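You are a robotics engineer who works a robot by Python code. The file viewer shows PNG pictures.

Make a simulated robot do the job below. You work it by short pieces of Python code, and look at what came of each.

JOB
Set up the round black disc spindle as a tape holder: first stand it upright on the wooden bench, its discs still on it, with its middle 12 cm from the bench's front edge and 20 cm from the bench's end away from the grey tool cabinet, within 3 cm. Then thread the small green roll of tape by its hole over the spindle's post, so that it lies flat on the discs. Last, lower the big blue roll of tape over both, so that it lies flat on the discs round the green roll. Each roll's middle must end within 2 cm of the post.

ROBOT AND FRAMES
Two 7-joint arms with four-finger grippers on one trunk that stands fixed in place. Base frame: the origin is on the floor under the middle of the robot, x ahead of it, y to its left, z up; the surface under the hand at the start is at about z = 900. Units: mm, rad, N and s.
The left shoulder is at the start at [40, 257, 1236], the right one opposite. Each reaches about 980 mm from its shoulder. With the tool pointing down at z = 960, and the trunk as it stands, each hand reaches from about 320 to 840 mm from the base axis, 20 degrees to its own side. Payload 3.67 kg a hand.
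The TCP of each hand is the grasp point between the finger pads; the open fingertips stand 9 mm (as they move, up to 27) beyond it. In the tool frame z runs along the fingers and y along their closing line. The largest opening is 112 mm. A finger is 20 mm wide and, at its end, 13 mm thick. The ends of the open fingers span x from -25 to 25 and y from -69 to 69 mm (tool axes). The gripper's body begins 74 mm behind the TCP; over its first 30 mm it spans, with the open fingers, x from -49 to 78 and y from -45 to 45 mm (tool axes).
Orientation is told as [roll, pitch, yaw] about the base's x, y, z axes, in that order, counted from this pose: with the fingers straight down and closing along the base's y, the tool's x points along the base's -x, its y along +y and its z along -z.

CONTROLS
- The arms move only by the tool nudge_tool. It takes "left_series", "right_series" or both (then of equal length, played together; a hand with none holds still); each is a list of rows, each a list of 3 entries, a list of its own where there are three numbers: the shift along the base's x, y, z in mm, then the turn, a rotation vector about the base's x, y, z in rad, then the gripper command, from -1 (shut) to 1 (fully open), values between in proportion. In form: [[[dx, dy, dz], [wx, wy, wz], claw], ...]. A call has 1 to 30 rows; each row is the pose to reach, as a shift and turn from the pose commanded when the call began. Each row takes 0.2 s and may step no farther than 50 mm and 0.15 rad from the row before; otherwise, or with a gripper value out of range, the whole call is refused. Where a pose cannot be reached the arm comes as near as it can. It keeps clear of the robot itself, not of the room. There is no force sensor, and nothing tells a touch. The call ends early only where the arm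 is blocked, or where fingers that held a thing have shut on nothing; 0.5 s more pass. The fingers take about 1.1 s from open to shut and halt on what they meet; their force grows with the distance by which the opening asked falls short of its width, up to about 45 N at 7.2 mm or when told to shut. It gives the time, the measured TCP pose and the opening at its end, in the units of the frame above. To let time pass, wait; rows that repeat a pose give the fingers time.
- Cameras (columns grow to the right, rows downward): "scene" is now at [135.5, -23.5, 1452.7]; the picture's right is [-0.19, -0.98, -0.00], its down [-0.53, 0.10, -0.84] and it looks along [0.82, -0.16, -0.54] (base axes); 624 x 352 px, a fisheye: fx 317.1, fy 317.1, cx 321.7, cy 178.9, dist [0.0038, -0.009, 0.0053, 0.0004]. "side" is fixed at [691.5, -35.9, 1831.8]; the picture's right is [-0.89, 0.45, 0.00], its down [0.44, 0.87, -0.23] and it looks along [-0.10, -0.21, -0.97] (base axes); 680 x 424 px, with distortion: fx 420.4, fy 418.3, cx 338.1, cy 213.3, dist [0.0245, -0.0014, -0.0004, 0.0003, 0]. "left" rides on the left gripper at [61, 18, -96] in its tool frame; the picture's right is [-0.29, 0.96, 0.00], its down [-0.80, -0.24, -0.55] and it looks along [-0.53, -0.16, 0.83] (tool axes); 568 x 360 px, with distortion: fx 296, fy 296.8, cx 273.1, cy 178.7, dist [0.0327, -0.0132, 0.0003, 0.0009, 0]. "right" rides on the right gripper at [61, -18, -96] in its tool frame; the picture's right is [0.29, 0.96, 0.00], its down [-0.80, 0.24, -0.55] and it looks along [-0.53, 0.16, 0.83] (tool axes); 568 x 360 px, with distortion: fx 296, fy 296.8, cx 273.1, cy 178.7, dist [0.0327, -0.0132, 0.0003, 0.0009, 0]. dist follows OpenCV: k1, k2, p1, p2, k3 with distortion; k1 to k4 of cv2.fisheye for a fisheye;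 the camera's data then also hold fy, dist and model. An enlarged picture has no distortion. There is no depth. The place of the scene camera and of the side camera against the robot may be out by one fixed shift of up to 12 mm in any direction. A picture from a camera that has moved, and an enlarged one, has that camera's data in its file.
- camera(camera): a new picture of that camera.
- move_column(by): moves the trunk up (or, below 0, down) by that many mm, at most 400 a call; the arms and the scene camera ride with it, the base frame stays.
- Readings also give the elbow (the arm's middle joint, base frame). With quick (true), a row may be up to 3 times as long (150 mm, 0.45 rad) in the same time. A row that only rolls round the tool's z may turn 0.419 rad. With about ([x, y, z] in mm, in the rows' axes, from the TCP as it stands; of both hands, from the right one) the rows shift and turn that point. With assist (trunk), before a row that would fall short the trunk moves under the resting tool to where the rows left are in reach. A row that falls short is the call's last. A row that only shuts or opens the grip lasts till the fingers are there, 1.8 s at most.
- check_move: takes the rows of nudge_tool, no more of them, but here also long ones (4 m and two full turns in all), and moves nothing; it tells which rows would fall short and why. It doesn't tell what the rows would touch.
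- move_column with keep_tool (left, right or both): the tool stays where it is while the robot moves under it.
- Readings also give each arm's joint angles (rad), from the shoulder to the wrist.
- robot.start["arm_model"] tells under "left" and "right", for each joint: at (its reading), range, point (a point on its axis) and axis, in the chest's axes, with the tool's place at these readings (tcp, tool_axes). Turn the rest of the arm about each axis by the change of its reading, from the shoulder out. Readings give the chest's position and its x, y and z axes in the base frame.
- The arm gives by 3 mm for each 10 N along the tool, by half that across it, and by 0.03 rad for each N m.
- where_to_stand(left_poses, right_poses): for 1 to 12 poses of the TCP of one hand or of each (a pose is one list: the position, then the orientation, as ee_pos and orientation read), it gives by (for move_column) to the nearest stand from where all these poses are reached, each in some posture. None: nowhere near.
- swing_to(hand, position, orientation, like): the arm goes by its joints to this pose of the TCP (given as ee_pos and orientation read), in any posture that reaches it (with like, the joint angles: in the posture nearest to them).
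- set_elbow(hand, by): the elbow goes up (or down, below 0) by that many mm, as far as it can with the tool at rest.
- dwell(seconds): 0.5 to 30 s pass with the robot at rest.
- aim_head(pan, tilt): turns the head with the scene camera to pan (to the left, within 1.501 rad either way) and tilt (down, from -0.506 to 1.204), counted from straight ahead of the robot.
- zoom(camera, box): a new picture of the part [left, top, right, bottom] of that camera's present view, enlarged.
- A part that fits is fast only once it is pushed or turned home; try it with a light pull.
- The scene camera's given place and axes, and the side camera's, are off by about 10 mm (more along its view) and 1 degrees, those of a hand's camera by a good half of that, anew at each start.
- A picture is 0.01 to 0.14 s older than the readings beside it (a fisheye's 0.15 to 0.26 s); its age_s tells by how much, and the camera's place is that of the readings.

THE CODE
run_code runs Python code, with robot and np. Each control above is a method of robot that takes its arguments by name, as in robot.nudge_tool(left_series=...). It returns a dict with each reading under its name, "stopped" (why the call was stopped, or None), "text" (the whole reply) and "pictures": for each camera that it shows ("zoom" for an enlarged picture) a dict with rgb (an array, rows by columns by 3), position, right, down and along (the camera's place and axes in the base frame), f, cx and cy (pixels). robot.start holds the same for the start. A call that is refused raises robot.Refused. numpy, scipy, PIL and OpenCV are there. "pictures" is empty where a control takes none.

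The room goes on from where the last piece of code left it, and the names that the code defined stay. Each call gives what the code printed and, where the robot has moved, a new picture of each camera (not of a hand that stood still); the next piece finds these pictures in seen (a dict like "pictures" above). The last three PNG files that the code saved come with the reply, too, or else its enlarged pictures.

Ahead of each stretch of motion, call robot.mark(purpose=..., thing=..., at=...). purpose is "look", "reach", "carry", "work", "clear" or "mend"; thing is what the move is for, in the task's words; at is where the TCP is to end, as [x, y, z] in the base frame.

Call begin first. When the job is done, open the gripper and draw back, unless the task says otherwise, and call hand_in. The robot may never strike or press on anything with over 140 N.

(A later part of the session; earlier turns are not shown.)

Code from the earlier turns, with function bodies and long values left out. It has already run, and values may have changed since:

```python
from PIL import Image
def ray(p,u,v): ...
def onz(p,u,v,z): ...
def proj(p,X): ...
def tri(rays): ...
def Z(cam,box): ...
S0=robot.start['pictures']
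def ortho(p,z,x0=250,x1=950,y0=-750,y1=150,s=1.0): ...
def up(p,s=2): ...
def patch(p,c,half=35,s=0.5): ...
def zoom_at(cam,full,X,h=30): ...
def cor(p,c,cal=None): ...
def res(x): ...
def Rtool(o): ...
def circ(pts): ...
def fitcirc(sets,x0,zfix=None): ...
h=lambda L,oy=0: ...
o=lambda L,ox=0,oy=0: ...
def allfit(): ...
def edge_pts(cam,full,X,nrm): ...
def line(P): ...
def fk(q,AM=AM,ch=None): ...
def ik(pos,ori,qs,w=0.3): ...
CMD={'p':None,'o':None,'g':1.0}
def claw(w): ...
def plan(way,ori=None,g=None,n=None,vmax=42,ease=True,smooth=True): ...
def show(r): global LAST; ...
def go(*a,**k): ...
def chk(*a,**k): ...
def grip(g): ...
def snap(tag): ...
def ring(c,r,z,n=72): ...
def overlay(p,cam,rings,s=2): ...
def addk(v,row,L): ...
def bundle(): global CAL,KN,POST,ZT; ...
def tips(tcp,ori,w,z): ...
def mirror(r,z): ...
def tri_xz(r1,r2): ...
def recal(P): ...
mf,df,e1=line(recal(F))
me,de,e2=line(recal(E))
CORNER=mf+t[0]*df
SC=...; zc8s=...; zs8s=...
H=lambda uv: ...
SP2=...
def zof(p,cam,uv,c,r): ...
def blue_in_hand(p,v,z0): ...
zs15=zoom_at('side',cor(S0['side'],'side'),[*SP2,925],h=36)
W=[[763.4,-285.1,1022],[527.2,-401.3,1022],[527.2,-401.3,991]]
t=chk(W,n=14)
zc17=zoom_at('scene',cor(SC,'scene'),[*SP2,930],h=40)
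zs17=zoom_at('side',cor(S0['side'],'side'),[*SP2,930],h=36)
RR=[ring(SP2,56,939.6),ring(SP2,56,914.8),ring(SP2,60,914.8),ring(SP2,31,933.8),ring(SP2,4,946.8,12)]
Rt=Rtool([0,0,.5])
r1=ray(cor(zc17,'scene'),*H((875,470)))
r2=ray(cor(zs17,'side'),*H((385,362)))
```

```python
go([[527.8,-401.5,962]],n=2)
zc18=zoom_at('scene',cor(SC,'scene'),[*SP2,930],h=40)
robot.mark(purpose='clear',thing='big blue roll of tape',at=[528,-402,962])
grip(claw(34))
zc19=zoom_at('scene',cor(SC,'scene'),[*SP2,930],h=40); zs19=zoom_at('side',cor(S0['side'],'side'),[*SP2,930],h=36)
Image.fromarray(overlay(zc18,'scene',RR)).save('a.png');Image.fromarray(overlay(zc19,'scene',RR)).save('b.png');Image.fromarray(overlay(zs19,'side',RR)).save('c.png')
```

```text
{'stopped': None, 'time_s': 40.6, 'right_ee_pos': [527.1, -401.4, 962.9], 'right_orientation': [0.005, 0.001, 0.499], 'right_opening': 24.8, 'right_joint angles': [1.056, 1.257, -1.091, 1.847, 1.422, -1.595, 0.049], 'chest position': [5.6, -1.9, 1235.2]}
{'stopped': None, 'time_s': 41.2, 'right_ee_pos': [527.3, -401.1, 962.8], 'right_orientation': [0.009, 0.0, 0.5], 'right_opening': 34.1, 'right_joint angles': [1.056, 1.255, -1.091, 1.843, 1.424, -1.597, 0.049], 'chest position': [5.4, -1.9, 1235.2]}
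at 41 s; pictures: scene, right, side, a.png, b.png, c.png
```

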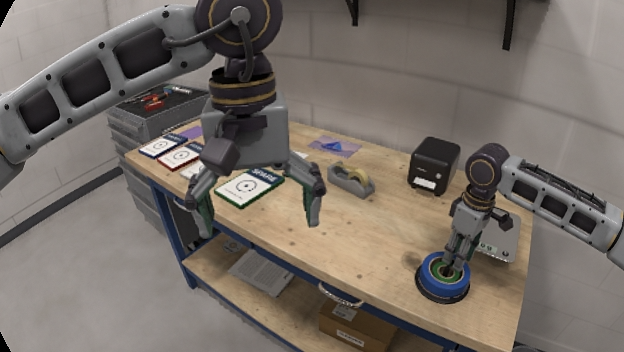

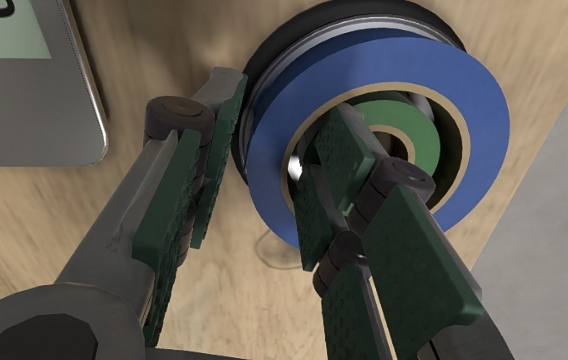

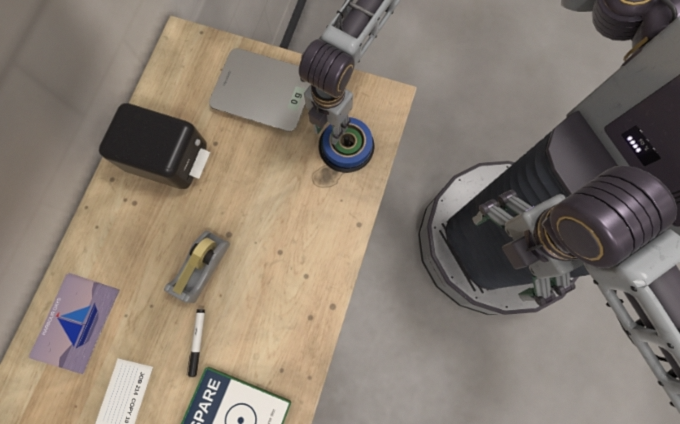

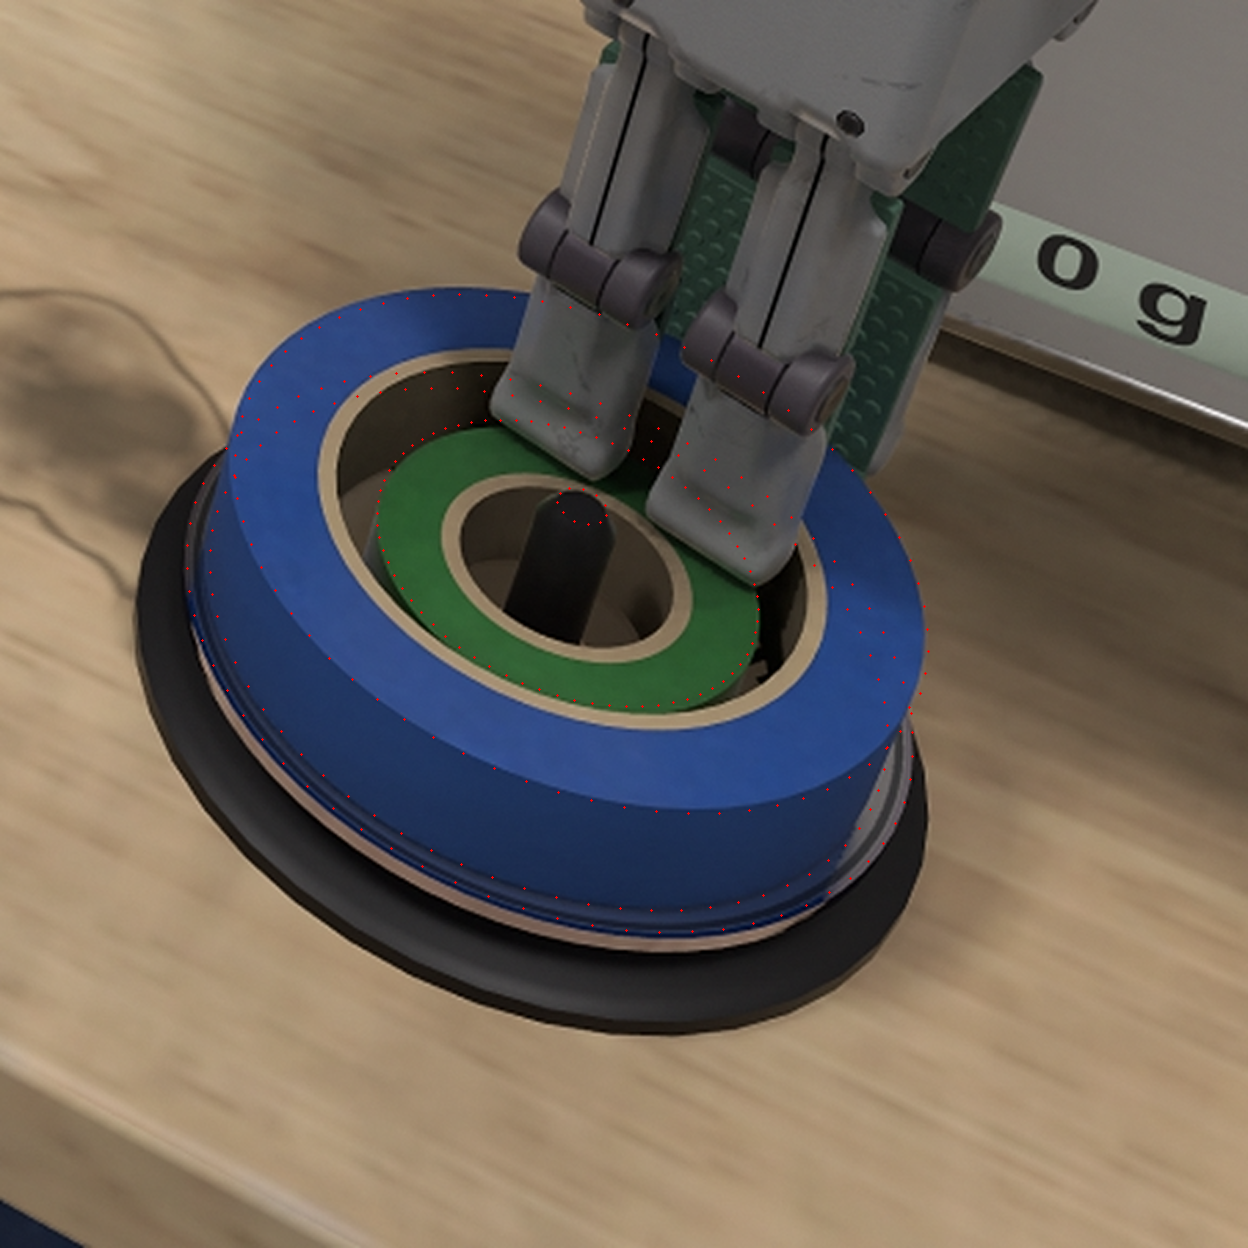

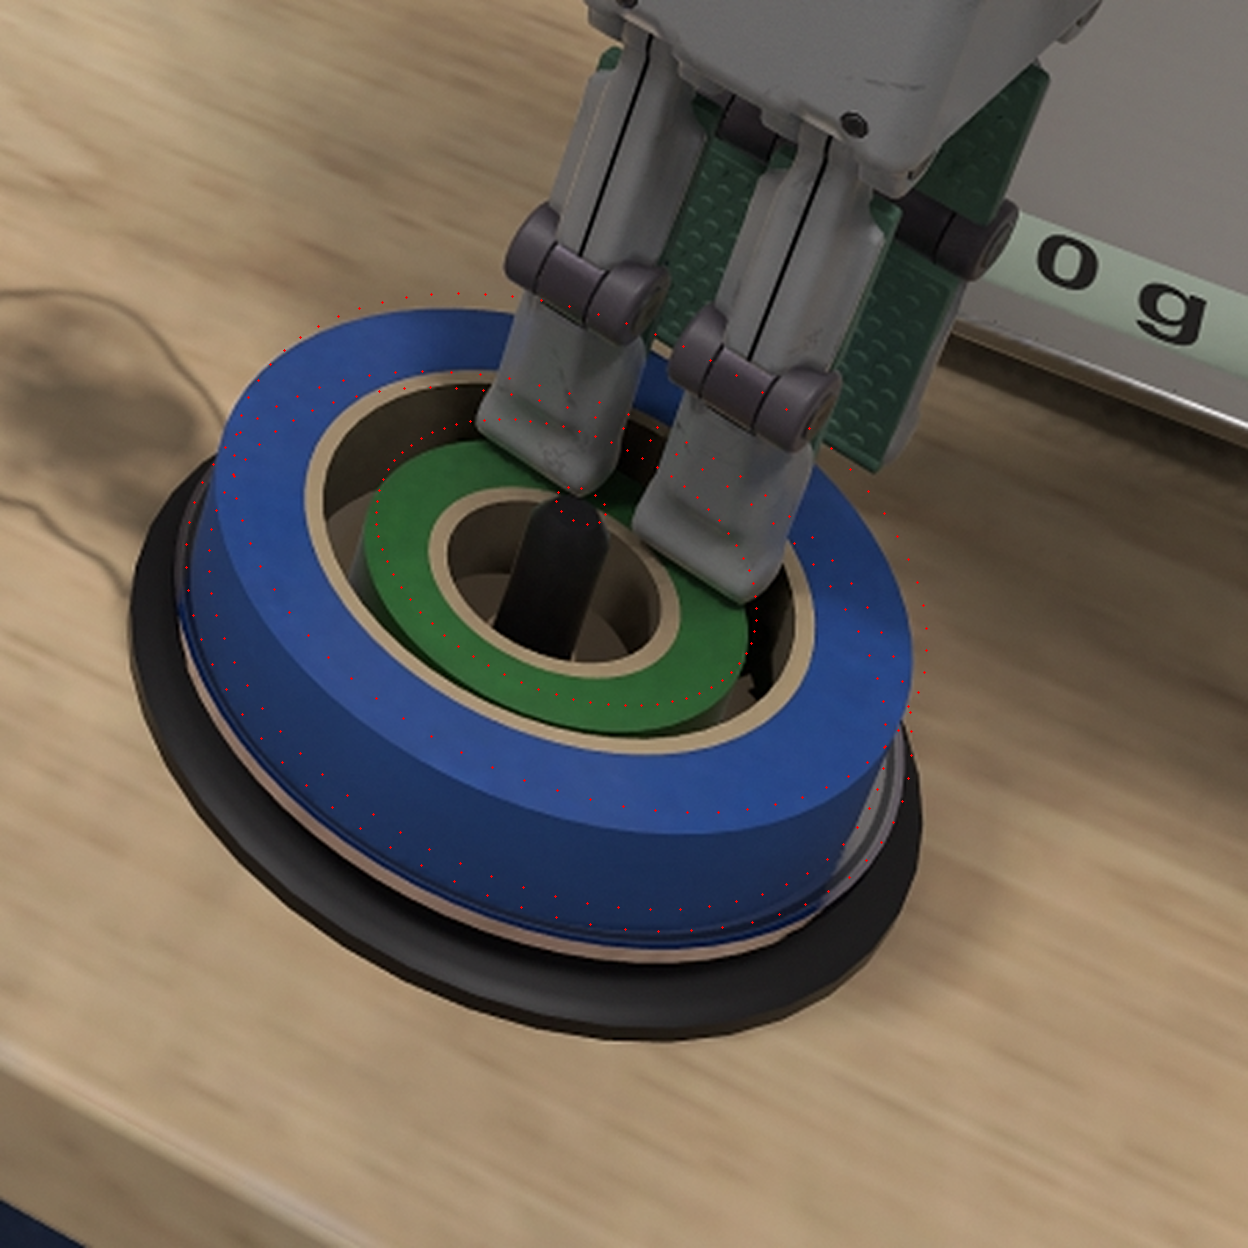

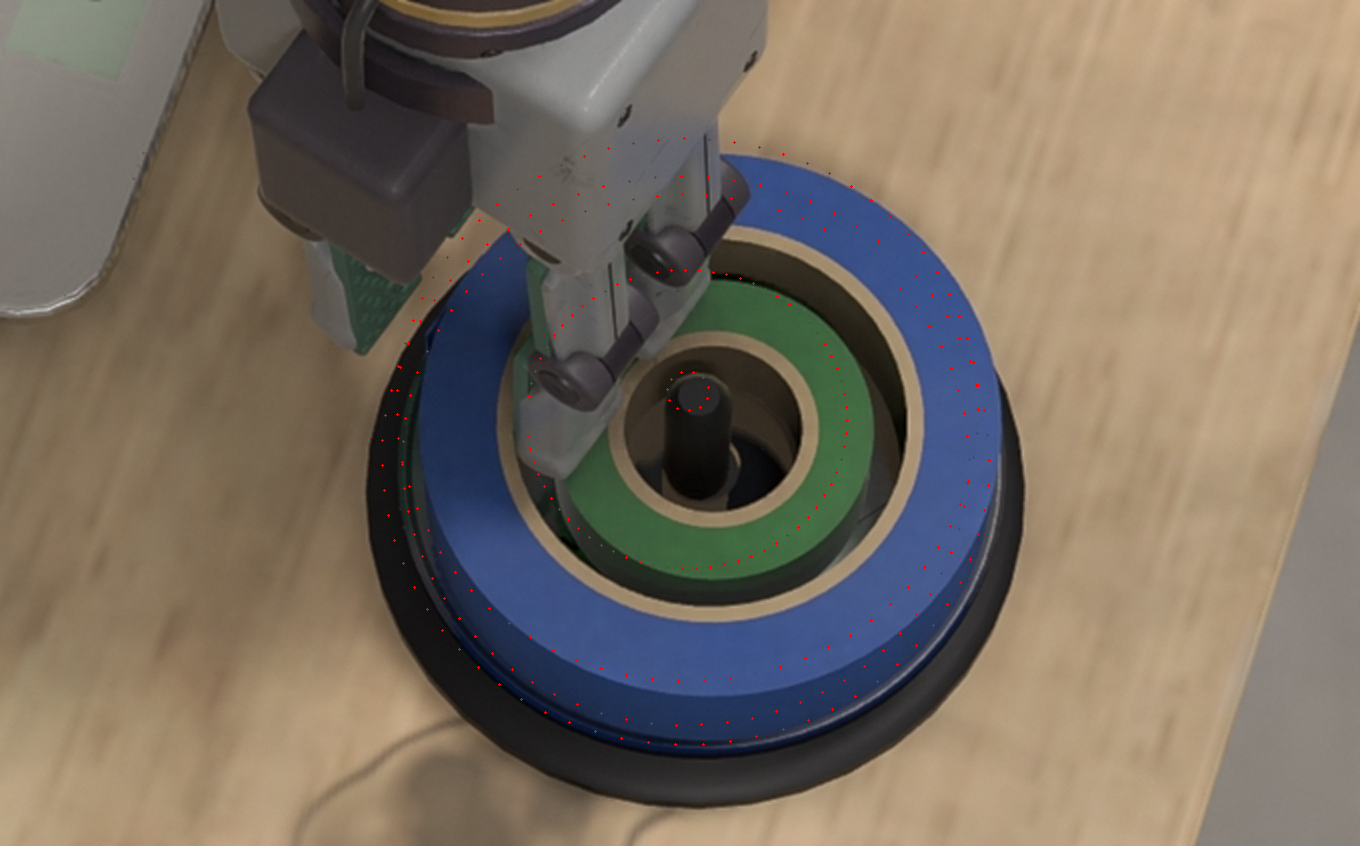

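```python
robot.mark(purpose='clear',thing='big blue roll of tape',at=[500,-450,1100])
rows,p,o_,g=plan([[527.8,-401.5,1000],[527.8,-401.5,1060],[500,-450,1100]],g=1.0,n=8)
for i,r_ in enumerate(rows): r_[2]=claw(np.interp(i,[2,7],[34,112]))
t=robot.check_move(right_series=rows)['text']; print(t)
if 'every row' in t:
    r=robot.nudge_tool(right_series=rows); show(r); CMD.update(p=p,o=o_,g=g)
    zc20=zoom_at('scene',cor(SC,'scene'),[*SP2,930],h=40); zs20=zoom_at('side',cor(S0['side'],'side'),[*SP2,930],h=36)
    Image.fromarray(up(zc20)).save('a.png');Image.fromarray(up(zs20)).save('b.png')
    Image.fromarray(np.hstack([S0['side']['rgb'],robot.camera(camera='side')['pictures']['side']['rgb']])).save('c.png')
```

```text
every row is in reach
{'stopped': None, 'time_s': 43.1, 'right_ee_pos': [499.8, -450.1, 1099.8], 'right_orientation': [0.003, -0.005, 0.499], 'right_opening': 111.3, 'right_joint angles': [1.192, 1.367, -0.937, 1.864, 1.574, -1.836, -0.026], 'chest position': [5.3, -2.3, 1235.2]}
at 43 s; pictures: scene, right, side, a.png, b.png, c.png
```

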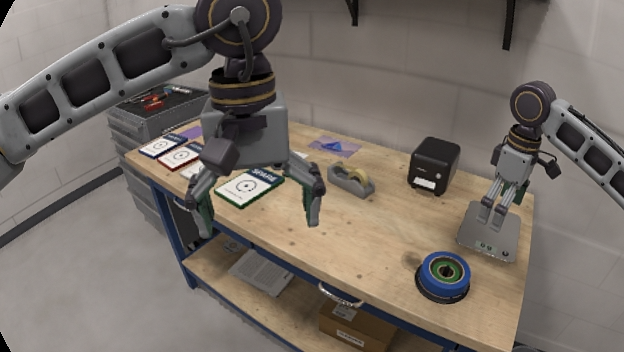

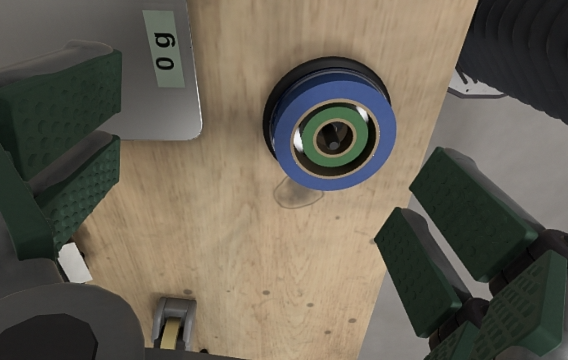

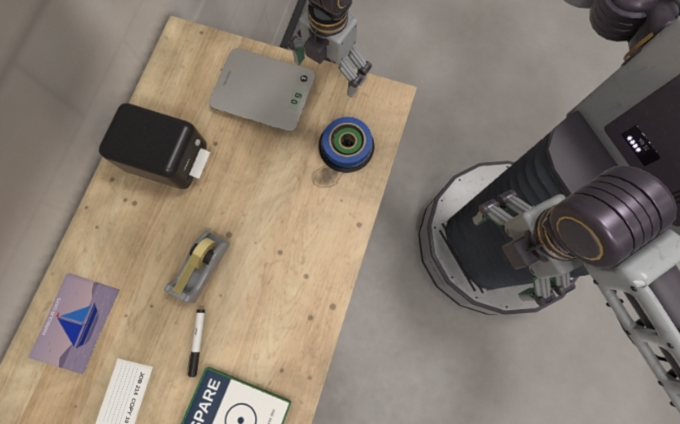

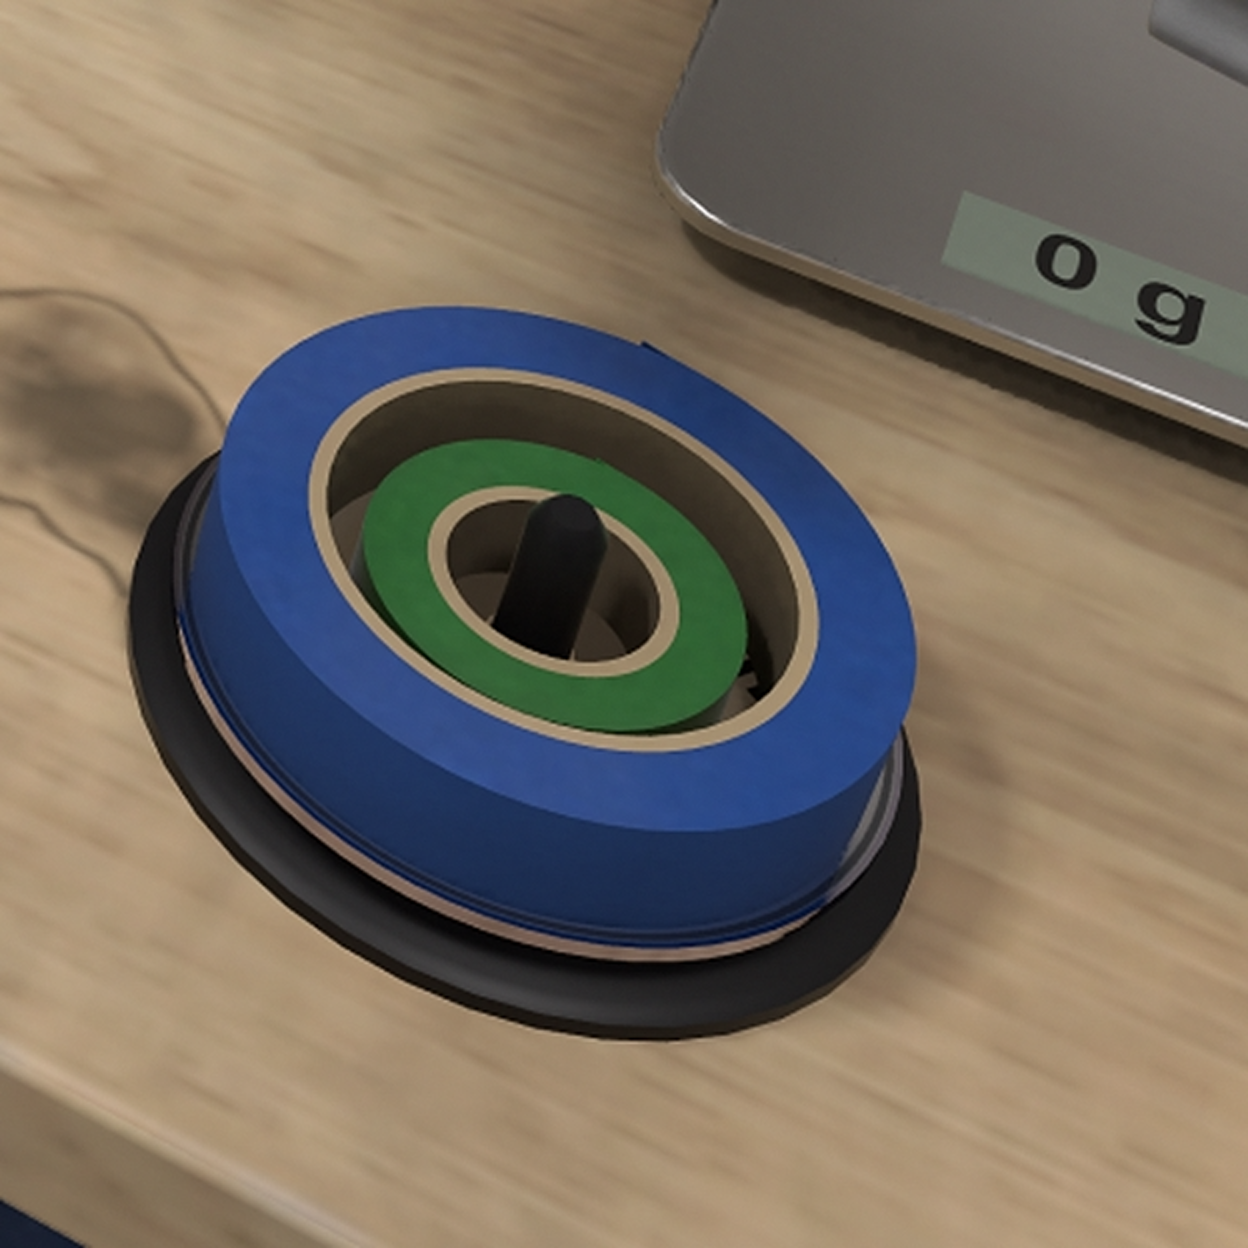

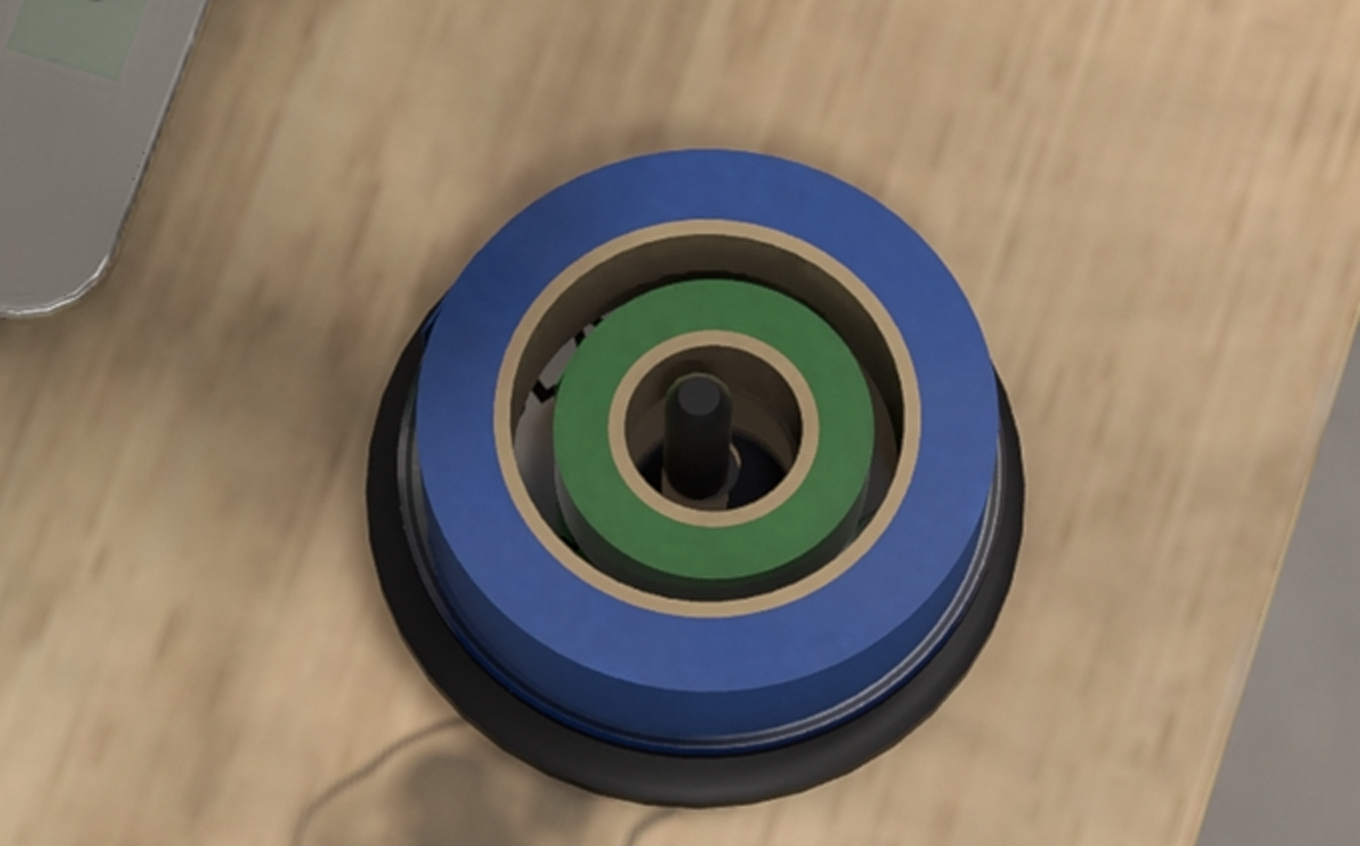

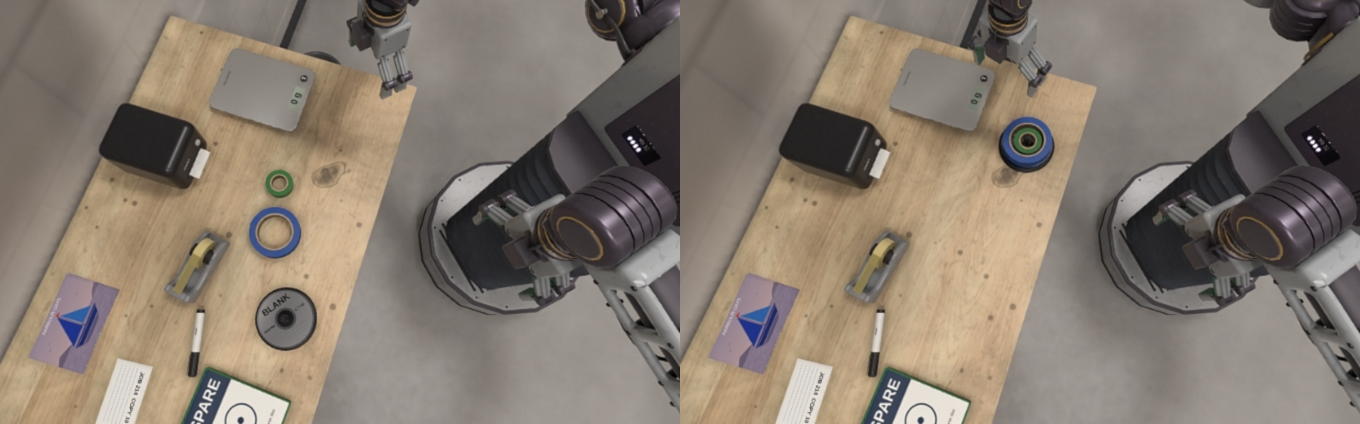

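```python
P,e=tri([ray(cor(zc20,'scene'),*H((574,512))),ray(cor(zs20,'side'),*H((698,396)))])
b,eb=fitcirc([('scene',zc20,h([(219,485),(450,306),(916,655),(683,831)])),('side',zs20,h([(417,415),(708,149),(998,415),(708,692)]))],[510,-364,56,940])
g_,eg=fitcirc([('scene',zc20,h([(364,535),(490,439),(747,630),(620,731)])),('side',zs20,h([(554,428),(714,279),(874,428),(714,578)]))],[510,-364,31,934])
print('post',P,'from front',(P[:2]-CORNER)@de,'from end',(P[:2]-CORNER)@df)
print('blue',b,eb,'off',np.linalg.norm(b[:2]-P[:2]),'top over discs',b[3]-914.8)
print('green',g_,eg,'off',np.linalg.norm(g_[:2]-P[:2]),'top over discs',g_[3]-914.8)
```

```text
post [ 509.2351 -362.6265  946.8873] from front 117.46755284187448 from end 200.2029174181821
blue [ 507.974  -360.8038   56.0718  939.3908] 0.13216109229472295 off 2.21635447293018 top over discs 24.590822037738803
green [ 506.6012 -360.448    31.064   933.4253] 0.12251082595269125 off 3.418025088595568 top over discs 18.62531256623231
at 43 s; pictures: none, as the robot has not moved
```

Request:
hand_in()

```text
Handed in.
```

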